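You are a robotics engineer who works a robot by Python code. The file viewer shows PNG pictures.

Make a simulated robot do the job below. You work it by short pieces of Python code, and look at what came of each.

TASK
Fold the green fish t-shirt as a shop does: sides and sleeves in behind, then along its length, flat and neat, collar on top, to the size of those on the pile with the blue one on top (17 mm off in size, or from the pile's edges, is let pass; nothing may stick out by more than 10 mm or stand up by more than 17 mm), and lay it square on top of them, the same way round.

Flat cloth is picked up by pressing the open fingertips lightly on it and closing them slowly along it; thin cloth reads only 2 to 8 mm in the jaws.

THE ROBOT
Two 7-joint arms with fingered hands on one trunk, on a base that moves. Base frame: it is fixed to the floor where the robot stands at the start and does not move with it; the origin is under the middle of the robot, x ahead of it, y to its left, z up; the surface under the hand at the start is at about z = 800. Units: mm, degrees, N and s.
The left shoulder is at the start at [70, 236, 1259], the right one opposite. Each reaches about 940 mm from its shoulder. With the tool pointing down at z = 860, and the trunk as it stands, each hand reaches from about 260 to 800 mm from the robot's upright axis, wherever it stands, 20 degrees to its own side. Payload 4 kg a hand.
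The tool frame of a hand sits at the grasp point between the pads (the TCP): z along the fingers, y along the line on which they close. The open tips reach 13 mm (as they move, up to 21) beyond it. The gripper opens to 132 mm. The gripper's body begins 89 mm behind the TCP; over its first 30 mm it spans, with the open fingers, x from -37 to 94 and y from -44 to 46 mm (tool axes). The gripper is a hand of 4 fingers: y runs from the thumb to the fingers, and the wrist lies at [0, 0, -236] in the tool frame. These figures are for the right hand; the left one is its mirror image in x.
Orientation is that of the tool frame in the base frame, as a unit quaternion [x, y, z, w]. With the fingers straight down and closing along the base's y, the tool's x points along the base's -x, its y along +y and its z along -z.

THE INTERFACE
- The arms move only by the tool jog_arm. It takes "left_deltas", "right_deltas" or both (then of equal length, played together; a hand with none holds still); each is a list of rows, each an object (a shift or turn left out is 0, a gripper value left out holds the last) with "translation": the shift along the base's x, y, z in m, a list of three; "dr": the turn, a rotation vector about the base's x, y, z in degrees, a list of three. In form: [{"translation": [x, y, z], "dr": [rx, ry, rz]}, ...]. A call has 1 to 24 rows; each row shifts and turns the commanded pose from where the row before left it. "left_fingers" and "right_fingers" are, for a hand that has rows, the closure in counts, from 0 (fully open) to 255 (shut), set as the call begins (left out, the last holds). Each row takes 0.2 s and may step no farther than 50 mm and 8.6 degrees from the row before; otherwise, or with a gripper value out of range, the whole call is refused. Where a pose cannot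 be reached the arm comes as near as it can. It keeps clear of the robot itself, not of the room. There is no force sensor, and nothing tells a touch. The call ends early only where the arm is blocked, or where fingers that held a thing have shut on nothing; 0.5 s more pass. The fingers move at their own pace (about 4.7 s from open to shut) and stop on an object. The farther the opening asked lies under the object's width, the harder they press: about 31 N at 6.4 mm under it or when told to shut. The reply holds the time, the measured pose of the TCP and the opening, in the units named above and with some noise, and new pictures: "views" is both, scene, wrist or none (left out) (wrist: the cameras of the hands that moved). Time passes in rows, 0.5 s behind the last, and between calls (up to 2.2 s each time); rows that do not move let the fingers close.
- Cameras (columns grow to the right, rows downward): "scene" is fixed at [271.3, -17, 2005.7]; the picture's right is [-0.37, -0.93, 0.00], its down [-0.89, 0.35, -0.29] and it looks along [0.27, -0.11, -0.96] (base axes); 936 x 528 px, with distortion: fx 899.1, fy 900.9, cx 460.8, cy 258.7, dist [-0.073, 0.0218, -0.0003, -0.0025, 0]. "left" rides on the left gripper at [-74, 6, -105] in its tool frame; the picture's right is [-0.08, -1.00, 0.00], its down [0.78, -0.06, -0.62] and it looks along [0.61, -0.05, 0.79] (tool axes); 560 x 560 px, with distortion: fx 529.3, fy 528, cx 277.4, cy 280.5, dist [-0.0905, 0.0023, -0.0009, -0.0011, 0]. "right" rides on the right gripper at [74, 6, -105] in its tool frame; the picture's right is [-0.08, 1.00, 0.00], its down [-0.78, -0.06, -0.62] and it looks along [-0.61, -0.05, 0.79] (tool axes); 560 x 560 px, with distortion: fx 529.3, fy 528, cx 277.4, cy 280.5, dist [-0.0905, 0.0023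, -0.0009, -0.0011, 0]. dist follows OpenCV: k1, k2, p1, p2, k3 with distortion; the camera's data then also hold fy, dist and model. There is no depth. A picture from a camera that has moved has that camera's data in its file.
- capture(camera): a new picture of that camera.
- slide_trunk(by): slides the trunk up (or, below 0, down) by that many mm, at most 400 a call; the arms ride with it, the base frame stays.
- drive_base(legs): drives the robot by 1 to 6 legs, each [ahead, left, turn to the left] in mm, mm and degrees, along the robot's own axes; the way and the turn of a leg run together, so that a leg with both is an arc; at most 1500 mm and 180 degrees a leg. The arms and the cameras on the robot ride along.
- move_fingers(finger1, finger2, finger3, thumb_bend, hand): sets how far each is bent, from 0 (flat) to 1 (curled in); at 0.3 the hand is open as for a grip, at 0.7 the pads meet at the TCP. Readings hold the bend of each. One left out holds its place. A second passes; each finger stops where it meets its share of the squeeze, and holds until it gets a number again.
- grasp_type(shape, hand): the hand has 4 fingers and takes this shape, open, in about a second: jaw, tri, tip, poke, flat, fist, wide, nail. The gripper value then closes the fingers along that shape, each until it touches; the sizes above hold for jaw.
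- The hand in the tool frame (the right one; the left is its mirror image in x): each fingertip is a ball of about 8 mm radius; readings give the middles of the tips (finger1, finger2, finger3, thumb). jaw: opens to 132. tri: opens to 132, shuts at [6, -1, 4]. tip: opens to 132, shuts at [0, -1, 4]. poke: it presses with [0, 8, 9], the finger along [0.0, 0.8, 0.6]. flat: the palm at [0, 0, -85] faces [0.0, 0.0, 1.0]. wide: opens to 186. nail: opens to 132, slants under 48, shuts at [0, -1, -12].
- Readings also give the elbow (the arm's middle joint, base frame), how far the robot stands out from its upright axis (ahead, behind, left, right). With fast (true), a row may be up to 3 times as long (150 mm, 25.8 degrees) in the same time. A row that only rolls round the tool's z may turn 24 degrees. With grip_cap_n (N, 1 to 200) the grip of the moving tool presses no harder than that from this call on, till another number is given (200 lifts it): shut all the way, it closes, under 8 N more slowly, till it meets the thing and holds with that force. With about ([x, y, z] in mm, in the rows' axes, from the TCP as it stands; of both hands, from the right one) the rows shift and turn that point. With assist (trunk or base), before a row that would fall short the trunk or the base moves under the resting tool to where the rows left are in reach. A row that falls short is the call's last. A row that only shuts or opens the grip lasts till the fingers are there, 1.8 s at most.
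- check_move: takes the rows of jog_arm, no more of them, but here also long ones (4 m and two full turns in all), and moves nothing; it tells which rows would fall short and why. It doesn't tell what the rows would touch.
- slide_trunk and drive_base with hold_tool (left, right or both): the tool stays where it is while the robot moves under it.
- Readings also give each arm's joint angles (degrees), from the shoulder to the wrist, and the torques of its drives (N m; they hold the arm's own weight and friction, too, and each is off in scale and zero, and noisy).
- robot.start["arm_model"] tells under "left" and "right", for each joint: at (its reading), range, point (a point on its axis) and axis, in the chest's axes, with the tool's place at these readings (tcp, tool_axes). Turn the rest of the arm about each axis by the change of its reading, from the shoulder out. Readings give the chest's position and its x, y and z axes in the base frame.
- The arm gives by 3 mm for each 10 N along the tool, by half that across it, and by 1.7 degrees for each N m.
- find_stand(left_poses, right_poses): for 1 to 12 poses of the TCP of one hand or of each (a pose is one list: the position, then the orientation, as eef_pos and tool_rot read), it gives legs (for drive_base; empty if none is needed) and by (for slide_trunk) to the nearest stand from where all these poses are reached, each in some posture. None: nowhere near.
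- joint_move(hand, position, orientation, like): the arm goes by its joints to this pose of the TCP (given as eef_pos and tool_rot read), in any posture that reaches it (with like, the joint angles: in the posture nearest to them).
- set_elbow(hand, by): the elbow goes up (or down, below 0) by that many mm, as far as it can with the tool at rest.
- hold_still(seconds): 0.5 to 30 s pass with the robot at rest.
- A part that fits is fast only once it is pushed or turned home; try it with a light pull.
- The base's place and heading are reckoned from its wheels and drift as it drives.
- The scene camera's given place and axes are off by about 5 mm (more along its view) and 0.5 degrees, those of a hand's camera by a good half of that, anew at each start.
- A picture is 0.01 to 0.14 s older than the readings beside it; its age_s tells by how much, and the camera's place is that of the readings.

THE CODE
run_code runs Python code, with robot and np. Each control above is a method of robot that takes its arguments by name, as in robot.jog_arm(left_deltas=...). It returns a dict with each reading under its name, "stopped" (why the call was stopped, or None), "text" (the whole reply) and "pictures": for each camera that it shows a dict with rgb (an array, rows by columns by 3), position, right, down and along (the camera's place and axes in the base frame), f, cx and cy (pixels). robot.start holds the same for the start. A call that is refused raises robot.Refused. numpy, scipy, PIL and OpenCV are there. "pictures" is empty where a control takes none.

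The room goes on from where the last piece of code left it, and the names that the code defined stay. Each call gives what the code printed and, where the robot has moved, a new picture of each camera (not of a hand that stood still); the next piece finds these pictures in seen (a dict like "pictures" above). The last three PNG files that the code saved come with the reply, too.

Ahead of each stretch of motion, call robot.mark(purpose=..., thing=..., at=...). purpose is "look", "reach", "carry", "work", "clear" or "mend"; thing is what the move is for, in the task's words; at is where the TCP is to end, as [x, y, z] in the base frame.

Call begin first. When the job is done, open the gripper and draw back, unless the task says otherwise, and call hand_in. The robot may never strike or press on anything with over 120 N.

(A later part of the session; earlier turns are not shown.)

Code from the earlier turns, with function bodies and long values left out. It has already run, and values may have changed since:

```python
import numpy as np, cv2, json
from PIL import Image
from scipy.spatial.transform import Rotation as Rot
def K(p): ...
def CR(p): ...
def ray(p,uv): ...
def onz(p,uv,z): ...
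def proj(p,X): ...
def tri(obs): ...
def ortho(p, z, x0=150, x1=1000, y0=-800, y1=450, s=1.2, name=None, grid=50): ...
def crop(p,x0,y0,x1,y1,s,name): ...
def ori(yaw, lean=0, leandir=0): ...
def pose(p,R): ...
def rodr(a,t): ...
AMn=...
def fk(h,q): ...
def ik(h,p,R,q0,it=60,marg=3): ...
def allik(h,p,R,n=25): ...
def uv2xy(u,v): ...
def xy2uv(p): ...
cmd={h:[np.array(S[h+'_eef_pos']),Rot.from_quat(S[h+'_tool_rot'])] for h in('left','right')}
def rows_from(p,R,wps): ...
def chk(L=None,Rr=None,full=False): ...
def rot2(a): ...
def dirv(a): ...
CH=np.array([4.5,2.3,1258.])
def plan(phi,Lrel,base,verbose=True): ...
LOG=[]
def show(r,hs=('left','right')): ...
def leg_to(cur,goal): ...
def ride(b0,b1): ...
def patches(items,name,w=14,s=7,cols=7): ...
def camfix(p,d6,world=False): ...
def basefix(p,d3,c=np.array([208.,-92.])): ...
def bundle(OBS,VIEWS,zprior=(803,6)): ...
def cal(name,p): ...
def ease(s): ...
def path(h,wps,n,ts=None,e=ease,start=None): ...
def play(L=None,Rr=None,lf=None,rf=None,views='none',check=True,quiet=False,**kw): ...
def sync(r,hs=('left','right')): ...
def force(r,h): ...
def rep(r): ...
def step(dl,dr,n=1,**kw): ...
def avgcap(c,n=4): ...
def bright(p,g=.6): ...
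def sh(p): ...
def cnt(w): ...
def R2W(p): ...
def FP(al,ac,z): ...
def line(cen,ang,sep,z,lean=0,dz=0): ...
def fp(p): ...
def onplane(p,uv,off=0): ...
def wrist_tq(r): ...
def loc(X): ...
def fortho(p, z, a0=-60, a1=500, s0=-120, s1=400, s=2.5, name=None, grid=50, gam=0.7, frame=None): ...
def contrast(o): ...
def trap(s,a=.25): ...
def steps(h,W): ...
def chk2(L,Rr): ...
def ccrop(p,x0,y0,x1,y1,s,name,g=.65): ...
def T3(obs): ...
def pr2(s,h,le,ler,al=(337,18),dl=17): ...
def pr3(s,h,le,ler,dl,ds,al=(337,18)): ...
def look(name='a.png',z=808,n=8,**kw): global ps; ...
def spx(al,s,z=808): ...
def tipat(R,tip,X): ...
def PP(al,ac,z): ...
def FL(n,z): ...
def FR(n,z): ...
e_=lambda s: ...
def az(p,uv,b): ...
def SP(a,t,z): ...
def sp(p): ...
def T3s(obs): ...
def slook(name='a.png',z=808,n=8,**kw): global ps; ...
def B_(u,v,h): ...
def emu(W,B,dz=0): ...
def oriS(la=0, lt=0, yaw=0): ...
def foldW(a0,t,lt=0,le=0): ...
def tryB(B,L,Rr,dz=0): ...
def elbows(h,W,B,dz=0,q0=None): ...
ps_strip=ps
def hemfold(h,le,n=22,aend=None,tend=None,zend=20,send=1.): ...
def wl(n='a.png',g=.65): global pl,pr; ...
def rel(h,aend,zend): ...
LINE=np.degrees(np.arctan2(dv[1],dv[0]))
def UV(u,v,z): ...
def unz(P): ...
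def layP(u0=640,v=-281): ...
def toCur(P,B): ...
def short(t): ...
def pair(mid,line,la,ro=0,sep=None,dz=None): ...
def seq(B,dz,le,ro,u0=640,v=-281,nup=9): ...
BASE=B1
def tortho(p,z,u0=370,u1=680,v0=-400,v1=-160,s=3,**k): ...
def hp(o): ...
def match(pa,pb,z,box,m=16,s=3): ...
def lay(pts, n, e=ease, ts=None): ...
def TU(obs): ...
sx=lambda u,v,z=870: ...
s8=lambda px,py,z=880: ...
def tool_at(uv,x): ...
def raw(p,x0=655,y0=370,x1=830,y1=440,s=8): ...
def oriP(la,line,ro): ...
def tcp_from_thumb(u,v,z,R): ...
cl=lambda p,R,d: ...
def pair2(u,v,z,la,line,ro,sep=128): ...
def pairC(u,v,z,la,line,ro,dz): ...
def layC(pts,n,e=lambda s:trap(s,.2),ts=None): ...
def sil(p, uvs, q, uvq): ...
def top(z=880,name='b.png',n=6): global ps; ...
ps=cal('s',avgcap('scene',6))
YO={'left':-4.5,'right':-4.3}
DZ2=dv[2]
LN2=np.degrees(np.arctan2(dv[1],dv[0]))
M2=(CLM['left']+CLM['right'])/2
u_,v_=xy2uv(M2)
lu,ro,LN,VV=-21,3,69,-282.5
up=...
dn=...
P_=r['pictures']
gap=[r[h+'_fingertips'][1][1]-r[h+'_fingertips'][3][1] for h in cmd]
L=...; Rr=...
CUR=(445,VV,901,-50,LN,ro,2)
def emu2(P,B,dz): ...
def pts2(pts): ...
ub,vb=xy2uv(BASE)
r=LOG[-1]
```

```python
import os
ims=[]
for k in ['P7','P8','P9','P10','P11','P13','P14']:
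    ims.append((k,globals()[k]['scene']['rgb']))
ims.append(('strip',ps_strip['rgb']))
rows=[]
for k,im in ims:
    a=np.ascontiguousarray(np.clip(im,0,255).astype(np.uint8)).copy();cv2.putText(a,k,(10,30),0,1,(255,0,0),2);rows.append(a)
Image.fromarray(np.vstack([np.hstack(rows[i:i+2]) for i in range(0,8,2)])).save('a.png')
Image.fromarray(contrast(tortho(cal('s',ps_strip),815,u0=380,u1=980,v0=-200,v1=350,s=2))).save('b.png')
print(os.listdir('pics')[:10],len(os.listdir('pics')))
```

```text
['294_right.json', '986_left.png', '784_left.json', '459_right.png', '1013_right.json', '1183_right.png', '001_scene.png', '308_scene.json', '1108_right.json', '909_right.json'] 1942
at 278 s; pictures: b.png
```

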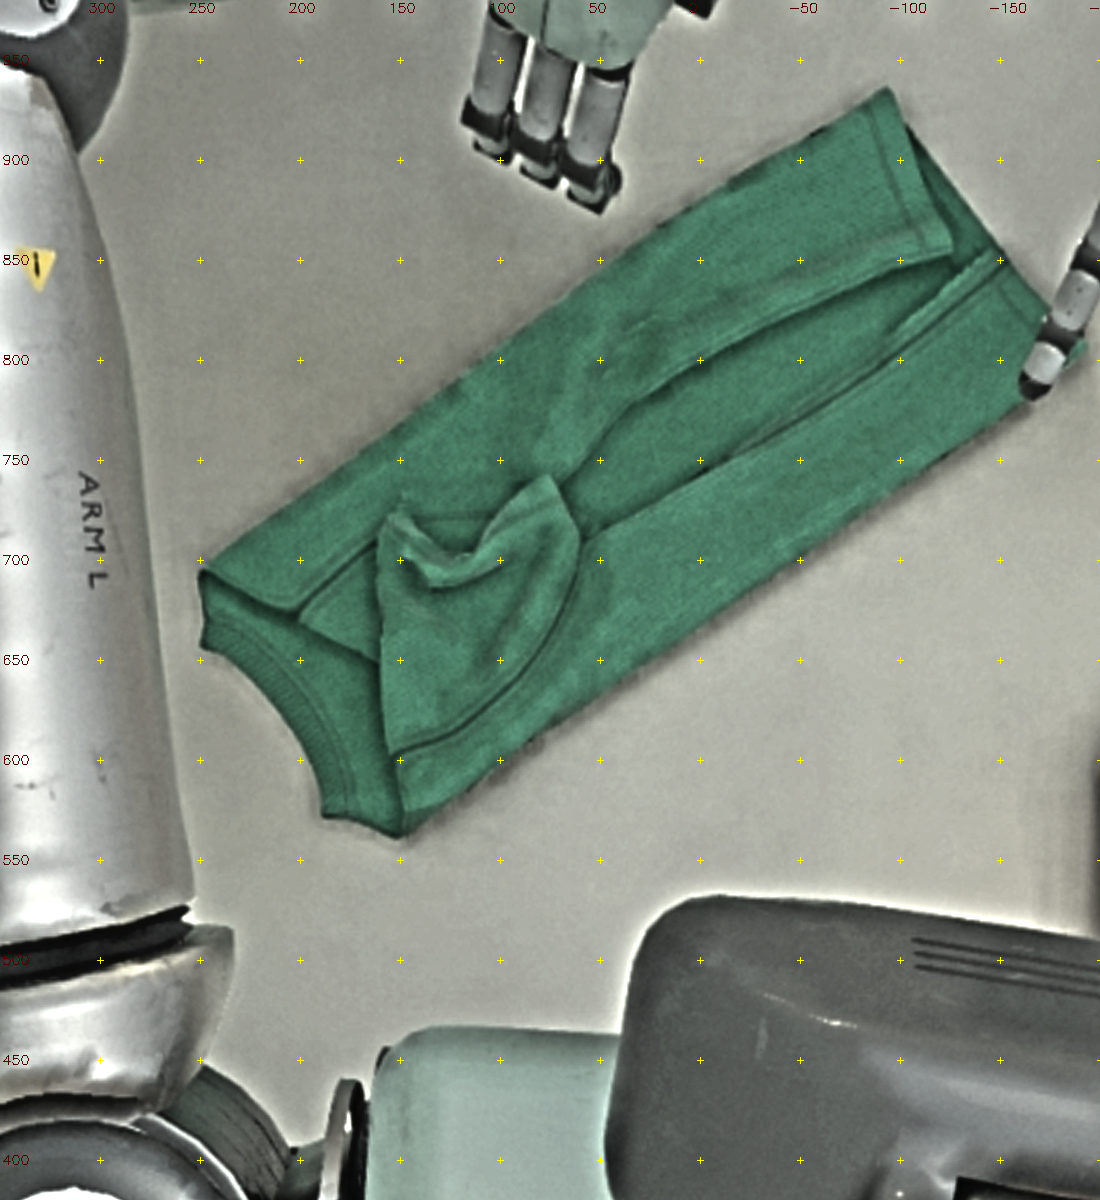

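```python
def toC(p,R,B,dz):
    Rb=Rot.from_euler('z',B[2],degrees=True)
    return Rb.inv().apply(np.array(p)-np.r_[B[:2],dz])-CH,(Rb.inv()*R).as_matrix()
def selfmo(h,p,R,B,dz,q0,N=160,st=3):
    pc,Rc=toC(p,R,B,dz);m=AMn[h];q,e,ea,_=ik(h,pc,Rc,q0,it=9);out={}
    res=[]
    for sg in(-1,1):
        qq=q.copy();nprev=None;tr=[]
        for k in range(N):
            x,Rx,pts,axs=fk(h,qq)
            e=np.r_[pc-x,300*Rot.from_matrix(Rc@Rx.T).as_rotvec()]
            J=np.vstack([np.cross(axs,x-pts).T,300*axs.T])*np.pi/180
            n=np.linalg.svd(J)[2][-1]
            if nprev is None: n=n*np.sign(n[0])*sg
            elif n@nprev<0:n=-n
            nprev=n
            if (qq<m['rng'][:,0]).any() or (qq>m['rng'][:,1]).any(): break
            tr.append((qq.copy(),pts[3]+CH+[0,0,dz]))
            qq=qq+np.linalg.pinv(J)@e+n*st
        res+= tr[::-1] if sg<0 else tr[1:]
    return res
r=LOG[-1]
for P in [(445,-282.5,901,-50,69,3,2),(470,-282.5,1130,-35,67.5,3,2),(470,-282.5,1130,-15,67.5,3,2)]:
    pp=pairC(*P);print(P)
    for h,(p,R) in zip(('left','right'),pp):
        s=selfmo(h,p,R,BASE,147,r[h+'_joint angles'])
        print(h)
        for q,el in s[::max(1,len(s)//9)]+s[-1:]: print('   ',q.round(0),el.round(0))
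```

```text
(445, -282.5, 901, -50, 69, 3, 2)
left
    [  53.    9. -109.  102.  -82.  -91.   14.] [ 344.  262. 1191.]
    [  56.   11. -112.  105.  -64.  -90.   -1.] [ 352.  277. 1203.]
    [  59.   13. -116.  107.  -46.  -89.  -15.] [ 358.  290. 1215.]
    [  61.   14. -121.  109.  -27.  -89.  -30.] [ 362.  297. 1224.]
    [  62.   14. -126.  110.   -8.  -88.  -44.] [ 366.  299. 1231.]
    [  63.   13. -131.  110.   10.  -88.  -58.] [ 368.  296. 1234.]
    [  64.   12. -135.  109.   29.  -89.  -72.] [ 369.  287. 1233.]
    [  63.    9. -139.  107.   48.  -89.  -86.] [ 368.  275. 1228.]
    [  62.    6. -143.  105.   66.  -90. -101.] [ 365.  259. 1220.]
    [  60.    3. -145.  102.   82.  -91. -114.] [ 360.  242. 1212.]
right
    [ -16.   28.  -47.  118.   43.  -43. -172.] [   5. -377. 1095.]
    [  -9.   34.  -56.  118.   48.  -45. -167.] [  40. -403. 1103.]
    [  -2.   38.  -66.  118.   53.  -47. -162.] [  76. -422. 1113.]
    [   7.   40.  -76.  117.   57.  -50. -158.] [ 111. -434. 1125.]
    [  15.   42.  -87.  117.   62.  -52. -154.] [ 144. -441. 1137.]
    [  23.   42.  -98.  116.   66.  -55. -149.] [ 178. -443. 1150.]
    [  32.   42. -108.  116.   69.  -58. -145.] [ 210. -440. 1164.]
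    [  40.   40. -119.  116.   73.  -61. -141.] [ 243. -433. 1179.]
    [  48.   37. -129.  115.   77.  -64. -136.] [ 275. -420. 1195.]
    [  55.   32. -139.  115.   80.  -68. -131.] [ 306. -401. 1213.]
    [  60.   28. -147.  114.   82.  -71. -125.] [ 330. -381. 1228.]
(470, -282.5, 1130, -35, 67.5, 3, 2)
left
    [  10.   -6.  -34.  131.  -36. -115. -115.] [ 158.  187. 1072.]
    [  12.   -2.  -37.  131.  -29. -114. -117.] [ 170.  207. 1073.]
    [  15.    1.  -40.  131.  -22. -114. -119.] [ 183.  226. 1076.]
    [  17.    4.  -44.  131.  -15. -114. -121.] [ 197.  244. 1081.]
    [  20.    7.  -48.  131.   -8. -114. -123.] [ 211.  260. 1087.]
    [  23.   10.  -51.  131.   -1. -113. -125.] [ 226.  274. 1095.]
    [  27.   12.  -55.  131.    5. -113. -127.] [ 241.  287. 1105.]
    [  30.   14.  -59.  131.   12. -114. -128.] [ 256.  298. 1116.]
    [  33.   16.  -63.  131.   19. -114. -131.] [ 270.  308. 1128.]
    [  37.   17.  -68.  131.   25. -114. -132.] [ 286.  315. 1142.]
    [  41.   19.  -72.  131.   32. -115. -134.] [ 301.  321. 1157.]
    [  44.   19.  -75.  131.   36. -115. -135.] [ 310.  324. 1168.]
right
    [  -3.  -23.    1.  143.  -49. -111. -150.] [  88.  -99. 1084.]
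    [  -2.  -11.   -7.  143.  -33. -110. -152.] [  89. -163. 1064.]
    [  -0.    1.  -15.  143.  -17. -110. -153.] [ 100. -228. 1058.]
    [   3.   12.  -23.  143.   -2. -110. -155.] [ 121. -290. 1066.]
    [   9.   21.  -32.  143.   13. -110. -157.] [ 148. -344. 1085.]
    [  16.   30.  -42.  143.   27. -110. -158.] [ 180. -387. 1113.]
    [  25.   36.  -54.  143.   41. -110. -159.] [ 213. -418. 1148.]
    [  36.   41.  -67.  143.   53. -111. -161.] [ 245. -437. 1185.]
    [  47.   43.  -80.  143.   64. -112. -162.] [ 276. -446. 1223.]
    [  59.   43.  -94.  143.   75. -112. -162.] [ 304. -447. 1263.]
    [  67.   42. -103.  142.   83. -113. -163.] [ 324. -443. 1292.]
(470, -282.5, 1130, -15, 67.5, 3, 2)
left
    [  21.   23.  -62.  126.   11.  -98. -123.] [ 204.  350. 1103.]
    [  21.   23.  -62.  126.   11.  -98. -123.] [ 204.  350. 1103.]
right
    [  15.   30.  -46.  138.   42. -112. -169.] [ 172. -388. 1111.]
    [  15.   30.  -46.  138.   42. -112. -169.] [ 172. -388. 1111.]
at 278 s; pictures: none, as the robot has not moved
```

```python
def tryp(pre,post,B,dz=0):
    A=[pairC(*x) for x in pre];L,Rr=unz(A)
    if post:
        l2,r2=emu2(unz([pairC(*x) for x in post]),B,dz);L=L+l2;Rr=Rr+r2
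    return short(chk2(L,Rr))
# carry base so that hang pose maps on the table spot
def Bfor(uh,vh,ut,vt): 
    b=xy2uv(BASE);return B_(b[0]+ut-uh,b[1]+vt-vh,BASE[2]+22.5)
tests={
 'A':[(450,-282.5,925,-30,68.5,3,2),(455,-282.5,945,-10,68,3,1),(460,-282.5,970,5,67.5,3,0),(480,-282.5,1040,5,67.5,3,0),(490,-282.5,1105,0,67.5,3,0)],
 'B':[(450,-282.5,940,-35,68.5,3,2),(470,-282.5,1000,-20,68,3,1),(490,-282.5,1060,-10,67.5,3,0),(500,-282.5,1105,-5,67.5,3,0)],
 'C':[(460,-282.5,960,-50,68.5,3,2),(500,-282.5,1030,-50,68,3,1),(560,-282.5,1105,-50,67.5,3,0)],
 'D':[(460,-282.5,960,-40,68.5,3,2),(500,-282.5,1030,-30,68,3,1),(560,-282.5,1105,-25,67.5,3,0)],
}
for k,v in tests.items(): print(k,tryp(v,None,None)[:900],'\n')
```

```text
A left hand X: row 3, 4, 5 (row 3: robot's body; short by 10.0 mm and 6.0 degrees; other posture) | right hand X: row 3, 4, 5 (row 3: joint 6, 7 at its end; short by 14.0 mm and 7.0 degrees; other posture) 

B left hand X: row 3, 4 (row 3: joint 6 at its end; short by 23.0 mm and 4.0 degrees; other posture) | right hand X: row 3, 4 (row 3: joint 6 at its end; short by 30.0 mm and 5.0 degrees; other posture) 

C every row is in reach 

D every row is in reach
at 278 s; pictures: scene
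```

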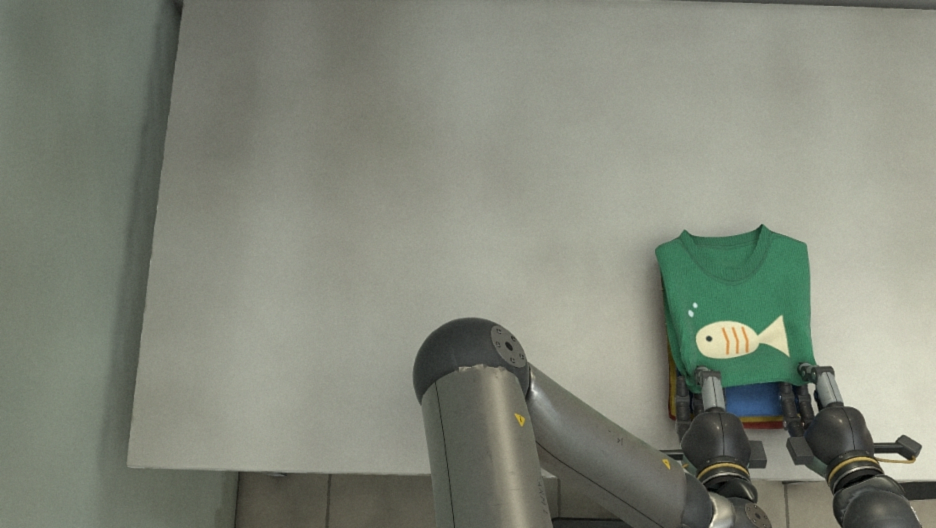

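```python
pre=[(460,-282.5,960,-42,68.5,3,2),(495,-282.5,1030,-35,68,3,1),(540,-282.5,1105,-30,67.5,3,0)]
for bu in(0,60,120):
  for bv in(0,):
    for le in(0,12,25):
        B=B_(bu,bv+60,0);vt=bv
        post=[(bu+490,vt,1075,-30,67.5,3,0)] if bu+490>430 else []
        post=[(max(420,bu+400),vt,1060,-35,67.5,3,0),(max(450,bu+390),vt,1000,-28,67.5,3,0),(515,vt,930,-15,67.5,3,0),(575,vt,870,(le-15)/2,67.5,3,0),(605,vt,835,le,67.5,3,0)]
        print(bu,bv,le,tryp(pre,post,B)[:400])
```

```text
0 0 0 right hand X: row 4 (row 4: joint 4 at its end; short by 8.0 mm and 0.0 degrees; other posture)
0 0 12 left hand X: row 7, 8 (row 7: robot's body; short by 32.0 mm and 5.0 degrees; other posture) | right hand X: row 4 (row 4: joint 4 at its end; short by 8.0 mm and 0.0 degrees; other posture)
0 0 25 left hand X: row 7, 8 (row 7: robot's body; short by 46.0 mm and 11.0 degrees; trunk -100.0 mm) | right hand X: row 4, 8 (row 4: joint 4 at its end; short by 8.0 mm and 0.0 degrees; trunk -50.0 mm)
60 0 0 left hand X: row 8 (row 8: robot's body; short by 23.0 mm and 4.0 degrees; other posture) | right hand X: row 4 (row 4: joint 4 at its end; short by 34.0 mm and 1.0 degrees; other posture)
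60 0 12 left hand X: row 8 (row 8: robot's body; short by 46.0 mm and 14.0 degrees; other posture) | right hand X: row 4 (row 4: joint 4 at its end; short by 34.0 mm and 1.0 degrees; other posture)
60 0 25 left hand X: row 7, 8 (row 7: robot's body; short by 19.0 mm and 4.0 degrees; other posture) | right hand X: row 4 (row 4: joint 4 at its end; short by 34.0 mm and 1.0 degrees; other posture)
120 0 0 right hand X: row 4 (row 4: joint 4 at its end; short by 34.0 mm and 1.0 degrees; other posture)
120 0 12 left hand X: row 8 (row 8: robot's body; short by 23.0 mm and 7.0 degrees; other posture) | right hand X: row 4 (row 4: joint 4 at its end; short by 34.0 mm and 1.0 degrees; other posture)
120 0 25 left hand X: row 8 (row 8: robot's body; short by 39.0 mm and 16.0 degrees; other posture) | right hand X: row 4 (row 4: joint 4 at its end; short by 34.0 mm and 1.0 degrees; other posture)
at 278 s; pictures: scene
```

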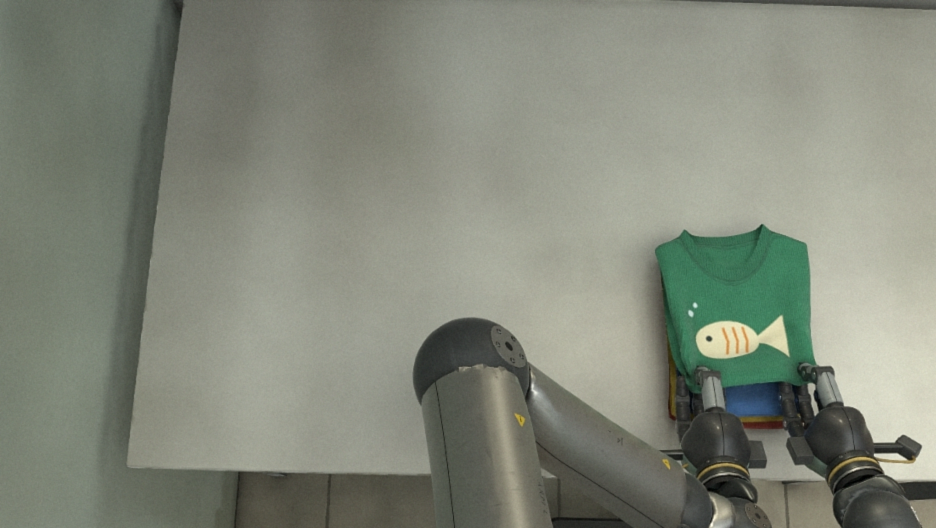

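```python
for bu in(40,120,170):
  for off in(0,60,-60):
    for le,ro in((5,3),(12,6)):
        B=B_(bu,off,0);vt=0
        sh=max(0,bu+480-430)
        post=[(430+sh,vt,1040,-35,67.5,3,0),(460+sh*.7,vt,985,-28,67.5,3,0),(515+sh*.4,vt,925,-17,67.5,ro,0),(575+sh*.15,vt,870,(le-15)/2,67.5,ro,0),(605,vt,835,le,67.5,ro,0)]
        print(bu,off,le,ro,tryp(pre,post,B)[:300])
```

```text
40 0 5 3 right hand X: row 8 (row 8: robot's body; short by 19.0 mm and 5.0 degrees; other posture)
40 0 12 6 left hand X: row 8 (row 8: robot's body; short by 38.0 mm and 14.0 degrees; other posture) | right hand X: row 7, 8 (row 7: robot's body; short by 11.0 mm and 3.0 degrees; other posture)
40 60 5 3 left hand X: row 7, 8 (row 7: robot's body; short by 4.0 mm and 1.0 degrees; other posture)
40 60 12 6 left hand X: row 7, 8 (row 7: robot's body; short by 25.0 mm and 6.0 degrees; other posture)
40 -60 5 3 right hand X: row 7, 8 (row 7: robot's body; short by 10.0 mm and 2.0 degrees; other posture)
40 -60 12 6 right hand X: row 7, 8 (row 7: robot's body; short by 29.0 mm and 7.0 degrees; other posture)
120 0 5 3 every row is in reach
120 0 12 6 left hand X: row 8 (row 8: robot's body; short by 9.0 mm and 3.0 degrees; other posture) | right hand X: row 8 (row 8: robot's body; short by 26.0 mm and 10.0 degrees; other posture)
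120 60 5 3 left hand X: row 8 (row 8: robot's body; short by 9.0 mm and 3.0 degrees; other posture)
120 60 12 6 left hand X: row 8 (row 8: robot's body; short by 33.0 mm and 13.0 degrees; other posture) | right hand X: row 8 (row 8: robot's body; short by 7.0 mm and 3.0 degrees; other posture)
120 -60 5 3 right hand X: row 8 (row 8: robot's body; short by 17.0 mm and 5.0 degrees; other posture)
120 -60 12 6 right hand X: row 8 (row 8: robot's body; short by 35.0 mm and 14.0 degrees; other posture)
170 0 5 3 every row is in reach
170 0 12 6 right hand X: row 8 (row 8: robot's body; short by 9.0 mm and 3.0 degrees; other posture)
170 60 5 3 every row is in reach
170 60 12 6 left hand X: row 8 (row 8: robot's body; short by 17.0 mm and 7.0 degrees; other posture)
170 -60 5 3 every row is in reach
170 -60 12 6 right hand X: row 8 (row 8: robot's body; short by 17.0 mm and 7.0 degrees; other posture)
at 278 s; pictures: scene
```

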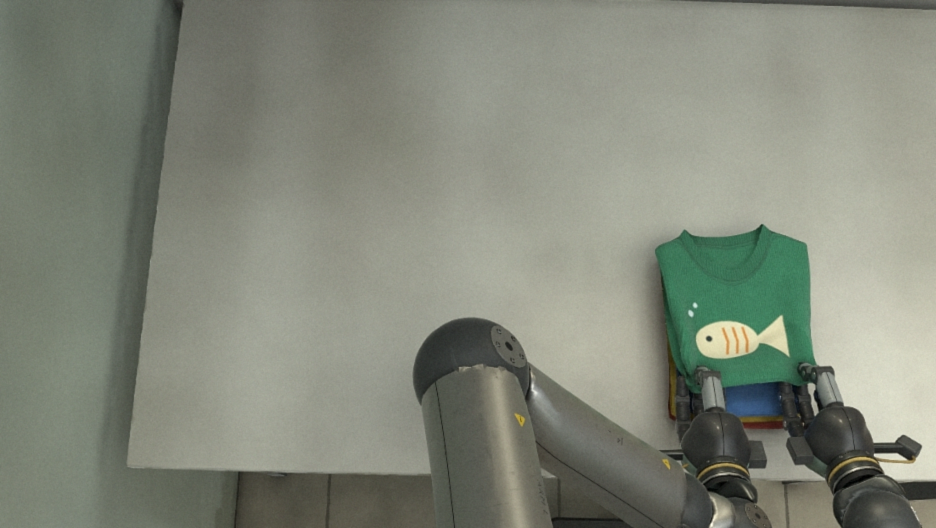

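```python
BV=B_(110,10,0);VT=20
lift=[CUR,(452,-282.5,935,-47,68.6,3,1.5),(490,-282.5,1000,-42,68,3,1),(560,-282,1070,-38,67.5,3,0),(610,-280,1112,-36,67.5,3,0)]
L1,R1=layC(lift,16)
print(steps('left',L1),steps('right',R1),short(chk2(L1,R1)))
b0=xy2uv(BASE);print(b0)
post=[(800,VT-15,1085,-38,67.5,3,0),(835,VT,1040,-40,67.5,3,0),(815,VT,1005,-40,67.5,3,0),(745,VT,945,-36,67.5,3,0),(665,VT,878,-30,67.5,3,0),(612,VT,832,-25,67.5,3,0),(560,VT,900,-20,67.5,3,0)]
print(tryp(lift[1:],post,BV))
# reach of the later steps in the elbow-up family (model only)
REF={'left':[75.6,2.4,-127.7,110.7,-64,-66,17],'right':[76.7,28,-134,122.5,-38,-74,-13]}
for dz in(147,100,60):
    for h,sg in(('left',1),('right',-1)):
        W=[(UV(u,VT+sg*80,z),oriP(la,69.5+67.5-LN2,sg*3)) for u,z,la in[(600,900,0),(700,880,0),(790,817,-4),(700,900,-4),(600,975,-4),(500,900,-8),(410,835,-12)]]
        print(dz,h,[(e[2],e[1]) for e in elbows(h,W,BV,dz,REF[h])],elbows(h,W,BV,dz,REF[h])[-1])
```

```text
(22, np.float64(1.6)) (22, np.float64(1.6)) every row is in reach
[   6.49892558 -210.10636346]
every row is in reach
147 left [(0, 1355), (0, 1323), (9, 1250), (39, 1296), (113, 1308), (143, 1256), (163, 1202)] ([422.0, 101.0], 1202, 163, [50.0, -20.0, -88.0, 5.0, -73.0, -22.0, -63.0])
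147 right [(0, 1327), (0, 1313), (12, 1267), (0, 1347), (0, 1393), (0, 1320), (0, 1231)] ([460.0, -333.0], 1231, 0, [60.0, 23.0, -116.0, 116.0, -62.0, -52.0, -5.0])
100 left [(0, 1340), (0, 1311), (0, 1240), (0, 1318), (0, 1378), (0, 1316), (0, 1228)] ([483.0, 363.0], 1228, 0, [69.0, 24.0, -119.0, 125.0, -67.0, -49.0, 9.0])
100 right [(0, 1313), (0, 1302), (0, 1240), (0, 1324), (0, 1382), (0, 1320), (0, 1236)] ([496.0, -305.0], 1236, 0, [71.0, 18.0, -121.0, 123.0, -68.0, -47.0, 11.0])
60 left [(0, 1328), (0, 1302), (0, 1231), (0, 1299), (0, 1371), (0, 1318), (0, 1239)] ([508.0, 337.0], 1239, 0, [79.0, 19.0, -123.0, 131.0, -69.0, -43.0, 20.0])
60 right [(0, 1304), (0, 1294), (0, 1227), (0, 1299), (0, 1373), (0, 1322), (0, 1248)] ([516.0, -281.0], 1248, 0, [81.0, 14.0, -124.0, 130.0, -69.0, -41.0, 22.0])
at 278 s; pictures: scene
```

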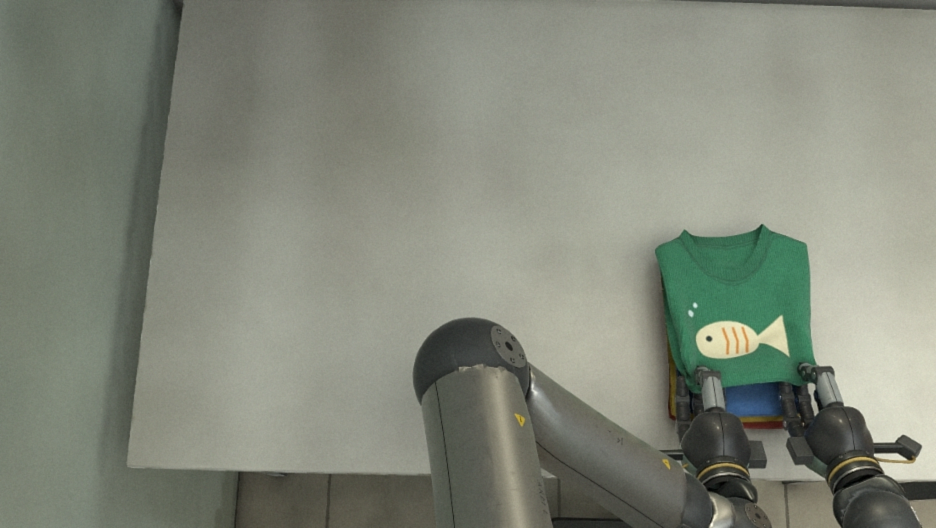

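```python
robot.mark(purpose='mend',thing='green fish t-shirt',at=UV(612,VT,832).tolist())
r=play(L1,R1)
if not r['stopped']:
    b0=np.array(r['robot x, y, heading'],float)
    r=robot.drive_base(legs=[leg_to(b0,BV)])
    b1=np.array(r['robot x, y, heading'],float);ride(BASE,b1);BASE=b1;show(r);print(xy2uv(BASE),BASE[2]+22.5)
wl('a.png')
```

```text
t 281.7 stopped None base [-74.3, -196.6, -23.0] chest [-67.6, -200.3, 1404.2]
  left [476.5, -429.8, 1113.3] dcmd [ 0.6 -0.4  0.7] [-0.3 -0.  -0.1] w 0.0 q [27.9, 4.9, -41.1, 111.2, 8.2, -99.0, -144.6] elbow uv [266.  32.] 1108.1
  right [425.6, -549.7, 1112.4] dcmd [-0.4  0.7 -0.3] [-0.2  0.  -0.1] w 0.0 q [16.0, 2.9, -16.3, 120.0, -6.4, -99.5, -159.7] elbow uv [ 202. -456.] 1079.2
t 284.4 stopped None base [102.8, -40.4, -22.7] chest [109.7, -41.5, 1404.4]
  left [654.8, -268.4, 1113.1] dcmd [0.5 1.9 0.5] [-0.2  0.1 -0.1] w 0.0 q [27.9, 4.9, -41.2, 111.2, 8.2, -99.0, -144.5] elbow uv [367. 247.] 1107.9
  right [605.0, -388.7, 1112.5] dcmd [-0.   2.9 -0.2] [ 0.1  0.2 -0. ] w 0.0 q [16.0, 2.6, -16.0, 119.9, -6.4, -99.6, -159.9] elbow uv [ 307. -239.] 1079.3
[110.43522661   2.01512373] -0.1999999999999993
at 287 s; pictures: scene, right, left, a.png
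```

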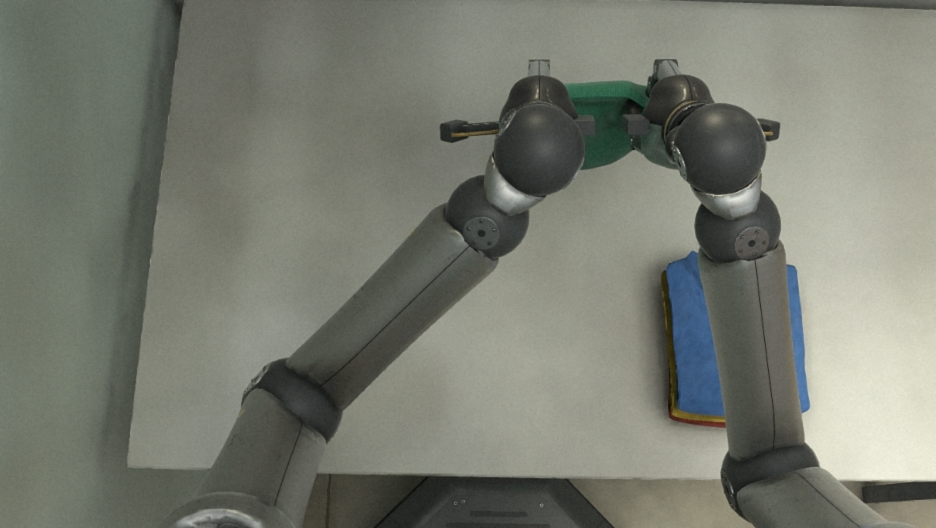

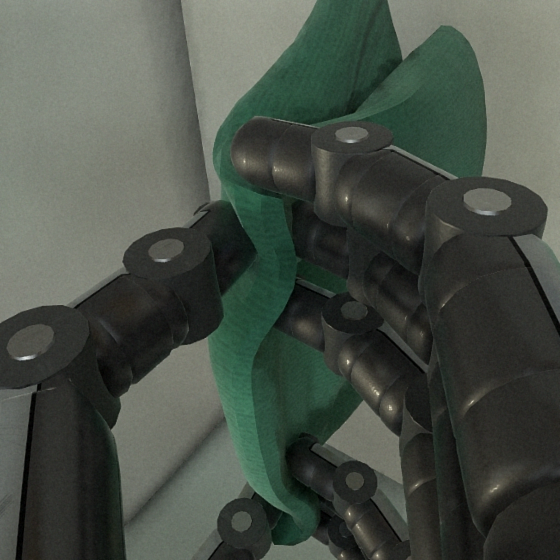

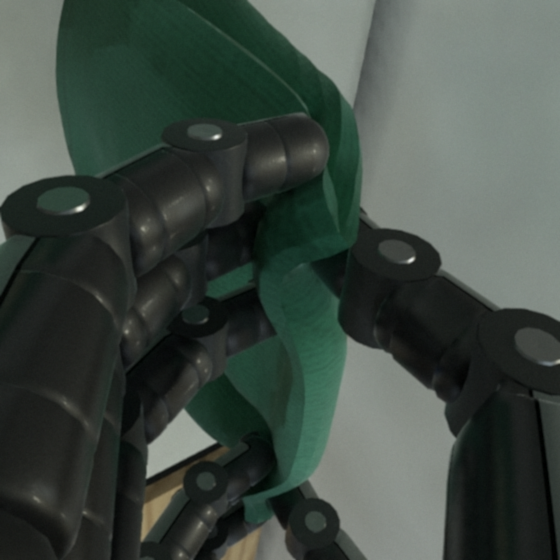

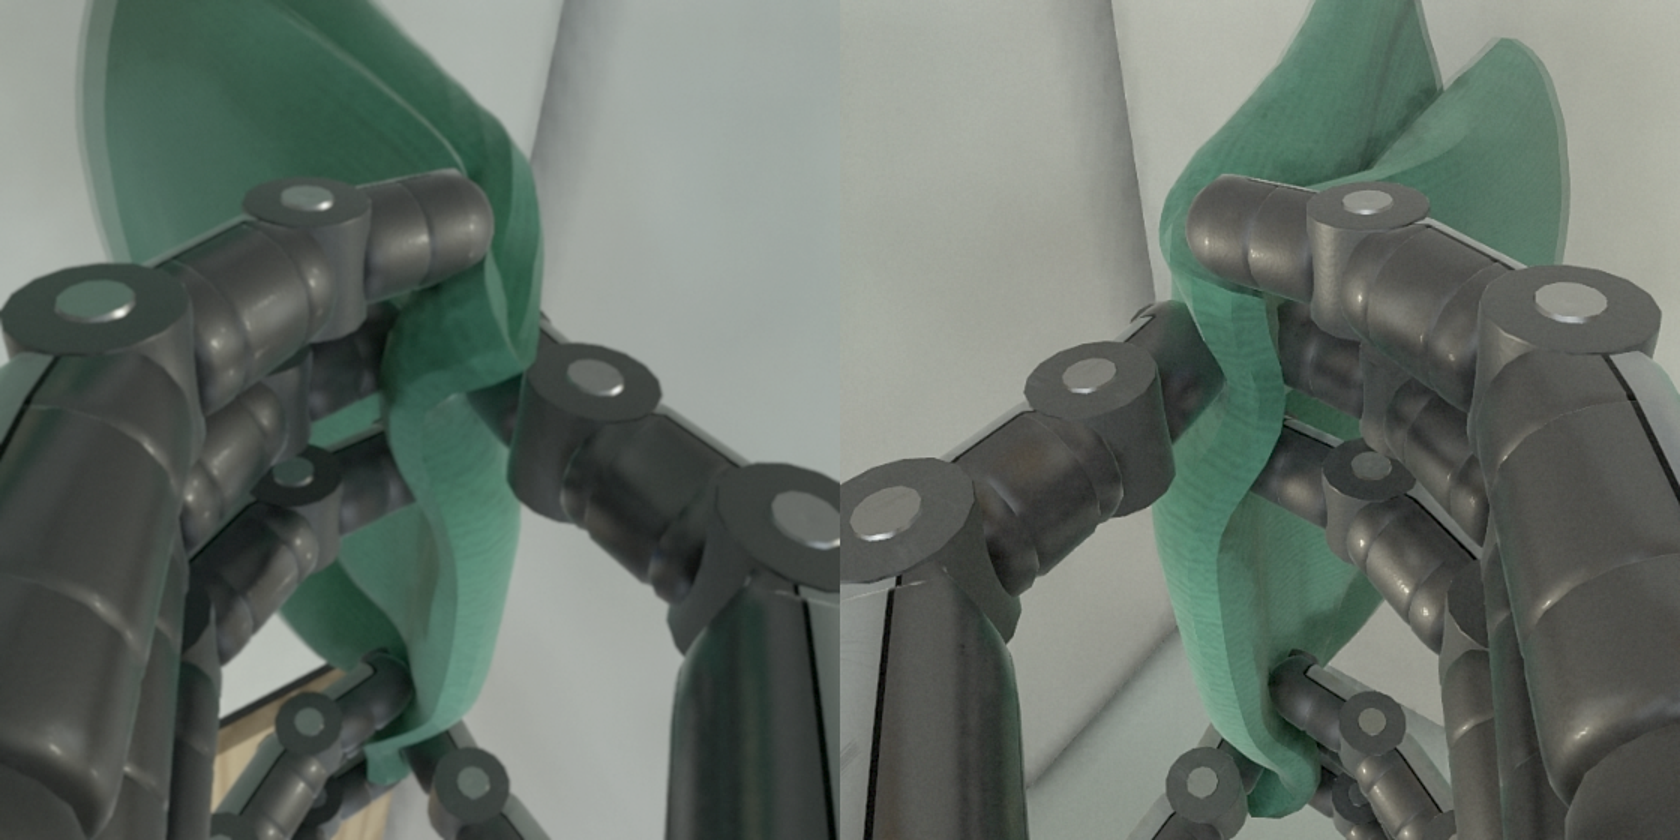

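```python
def curC():
    c={h:cmd[h][0]+cmd[h][1].apply([0,YO[h],4]) for h in cmd};m=(c['left']+c['right'])/2;d=c['left']-c['right']
    return xy2uv(m),m[2],np.degrees(np.arctan2(d[1],d[0])),np.linalg.norm(d[:2])
uv,z,ln,sep=curC();print(uv,z,ln,sep)
VT=10
pts=[(uv[0],uv[1],z,-36,ln,3,0),(790,VT-18,1090,-38,67.6,3,0),(838,VT,1042,-40,67.5,3,0),(818,VT,1005,-40,67.5,3,0),(748,VT,945,-36,67.5,3,0),(668,VT,878,-30,67.5,3,0),(612,VT,832,-26,67.5,3,0)]
L1,R1=layC(pts,24)
print(steps('left',L1),steps('right',R1),short(chk2(L1,R1)))
robot.mark(purpose='mend',thing='green fish t-shirt',at=UV(612,VT,832).tolist())
r=play(L1,R1);CUR=pts[-1]
wl('a.png')
ps=cal('s',avgcap('scene',5));Image.fromarray(contrast(tortho(ps,822,u0=520,u1=900,v0=-160,v1=180,s=2.8))).save('b.png')
```

```text
[714.29398894 -64.71764492] 1112.0 67.79999999999998 130.505544349201
(29, np.float64(1.5)) (29, np.float64(1.5)) every row is in reach
t 292.0 stopped None base [102.7, -40.5, -22.7] chest [108.5, -40.5, 1404.5]
  left [588.9, -160.3, 833.8] dcmd [-0.   2.   0.2] [-0.2 -0.1  0.1] w 0.0 q [1.0, 15.7, -38.0, 100.7, 2.9, -68.9, -140.4] elbow uv [214. 314.] 1066.0
  right [538.5, -280.6, 833.6] dcmd [-0.5  2.7 -0.1] [0.1 0.4 0. ] w 0.0 q [5.9, 16.0, -45.5, 98.5, 6.3, -71.8, -140.3] elbow uv [ 239. -307.] 1069.1
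at 292 s; pictures: scene, right, left, a.png, b.png
```

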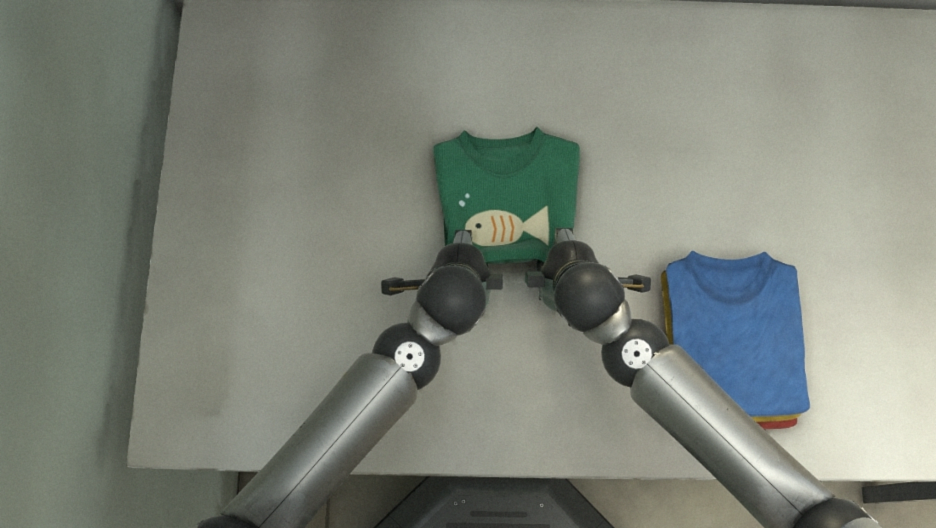

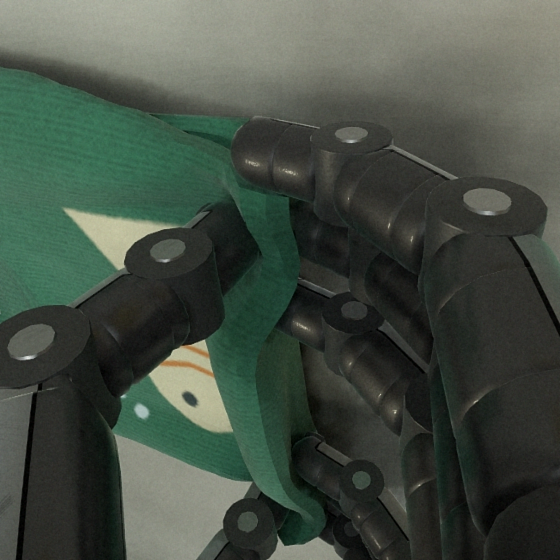

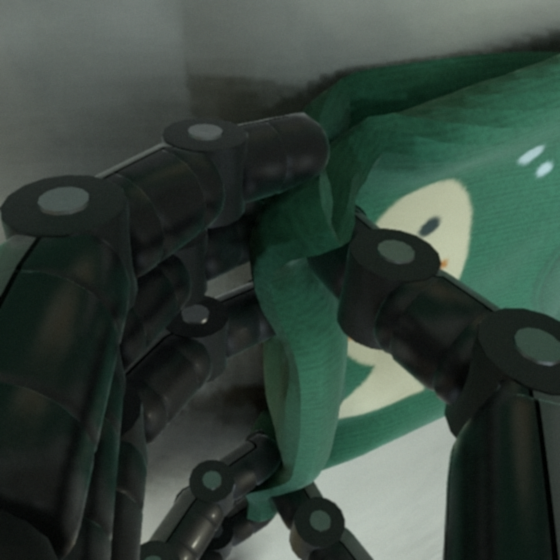

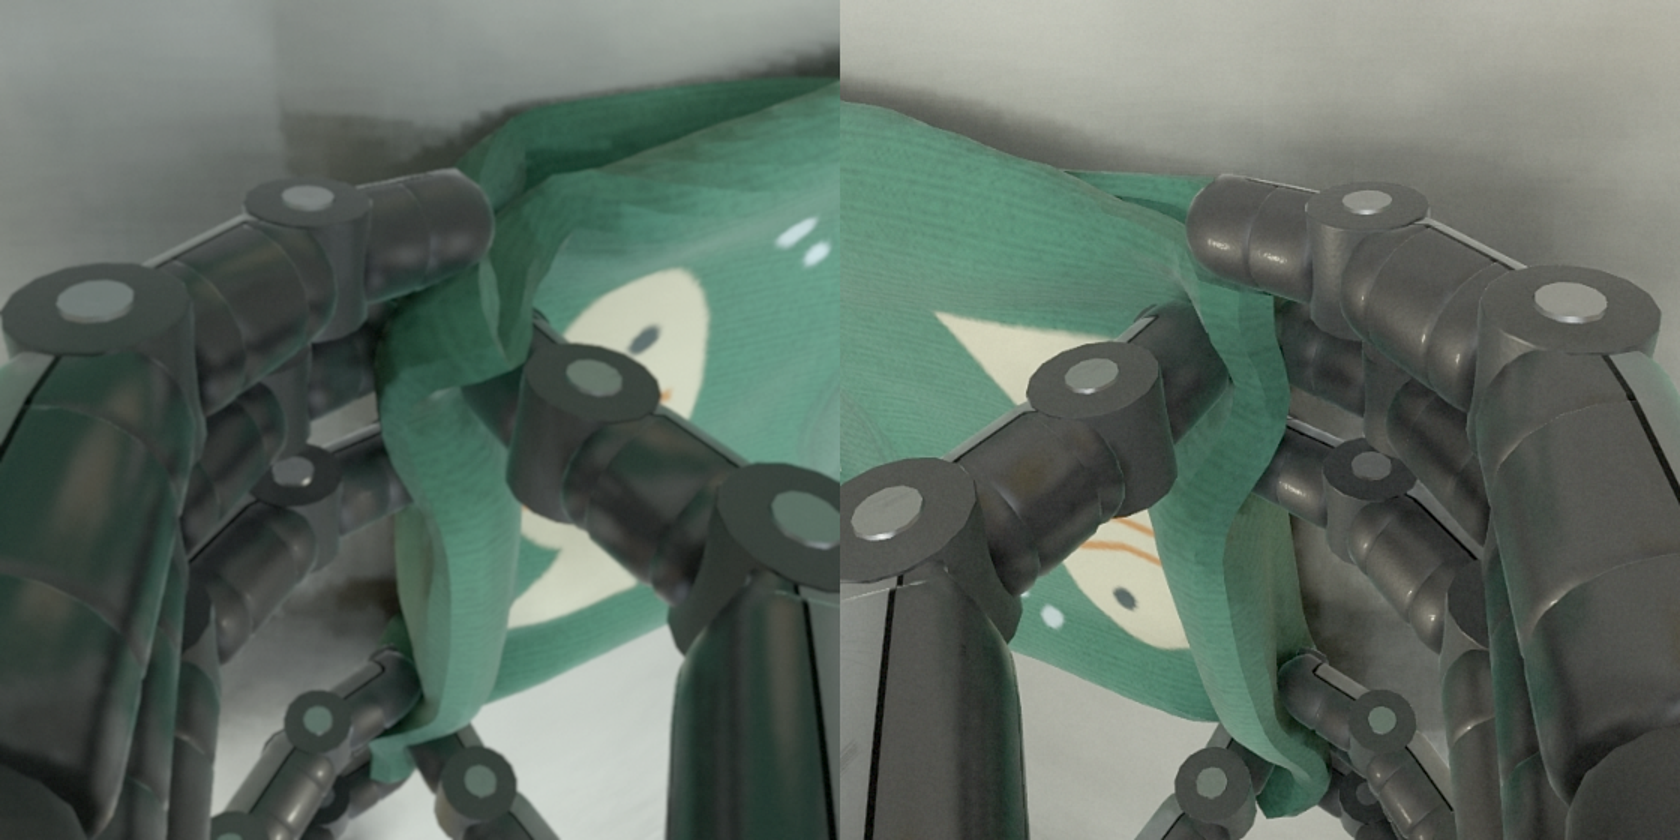

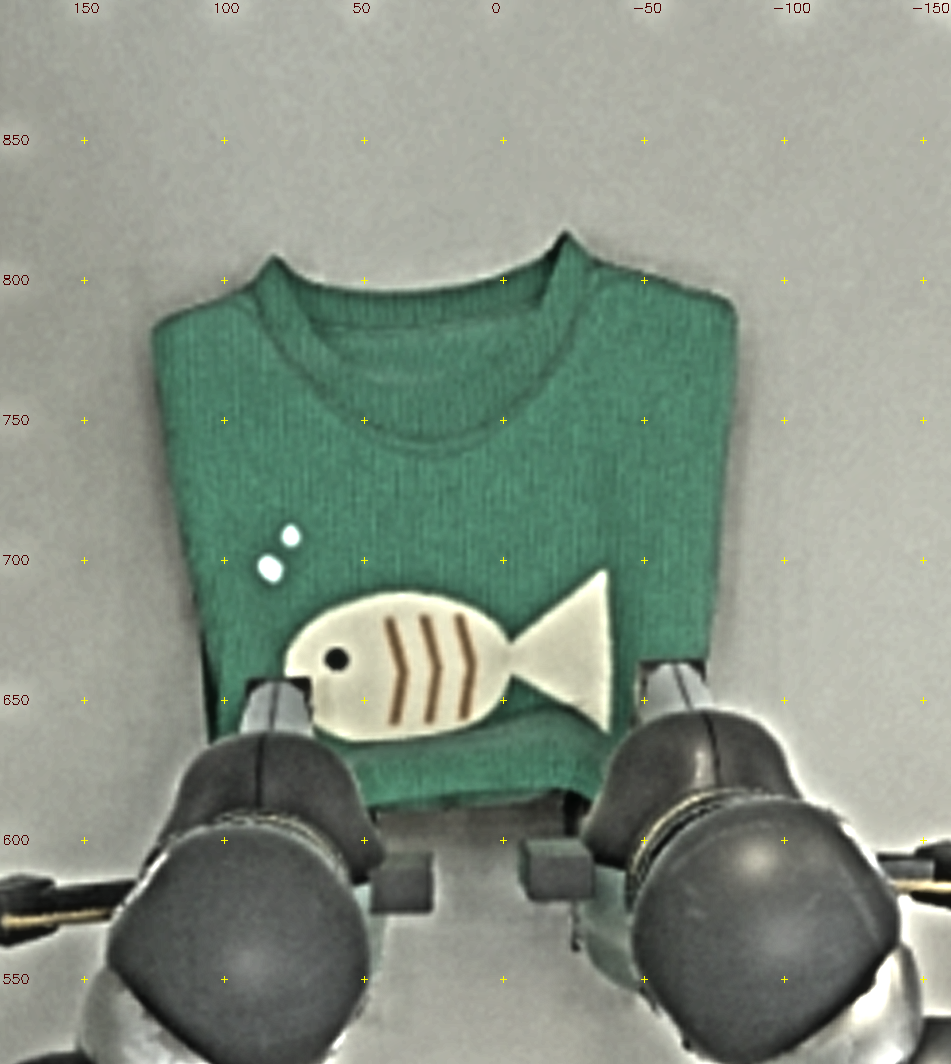

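```python
pts=[CUR,(610,VT,833,-26,67.5,3,0),(600,VT,842,-26,67.5,3,0),(588,VT,868,-25,67.5,3,0),(590,VT+2,915,-22,67.5,3,0),(620,VT+6,950,-18,67.5,3,0)]
L1,R1=layC(pts,14,e=lambda s:s,ts=[0,.25,.42,.6,.8,1])
# spread the hands a little on the way up
for i in range(14):
    k=ease(np.clip((i-8)/5,0,1))*30
    L1[i]=(L1[i][0]+np.r_[dirv(67.5)*k,0],L1[i][1]);R1[i]=(R1[i][0]-np.r_[dirv(67.5)*k,0],R1[i][1])
print(steps('left',L1),short(chk2(L1,R1)))
robot.mark(purpose='clear',thing='green fish t-shirt',at=UV(620,VT+6,950).tolist())
r=play(L1,R1,lf=cnt(34),rf=cnt(34))
wl('a.png')
ps=cal('s',avgcap('scene',5));Image.fromarray(contrast(tortho(ps,822,u0=520,u1=900,v0=-160,v1=180,s=2.8))).save('b.png')
```

```text
(19, np.float64(1.5)) every row is in reach
t 295.9 stopped None base [102.7, -40.5, -22.7] chest [109.2, -41.2, 1404.5]
  left [610.2, -130.2, 952.2] dcmd [-0.1  2.  -0.2] [-0.3  0.  -0.2] w 34.2 q [-0.1, 0.0, -15.2, 114.7, -8.0, -96.0, -156.0] elbow uv [214. 231.] 1057.2
  right [536.5, -305.6, 952.2] dcmd [-1.   3.1 -0.3] [0.1 0.2 0.2] w 35.0 q [4.1, 3.9, -25.4, 112.3, -1.7, -97.1, -154.6] elbow uv [ 235. -243.] 1060.0
at 296 s; pictures: scene, right, left, a.png, b.png
```

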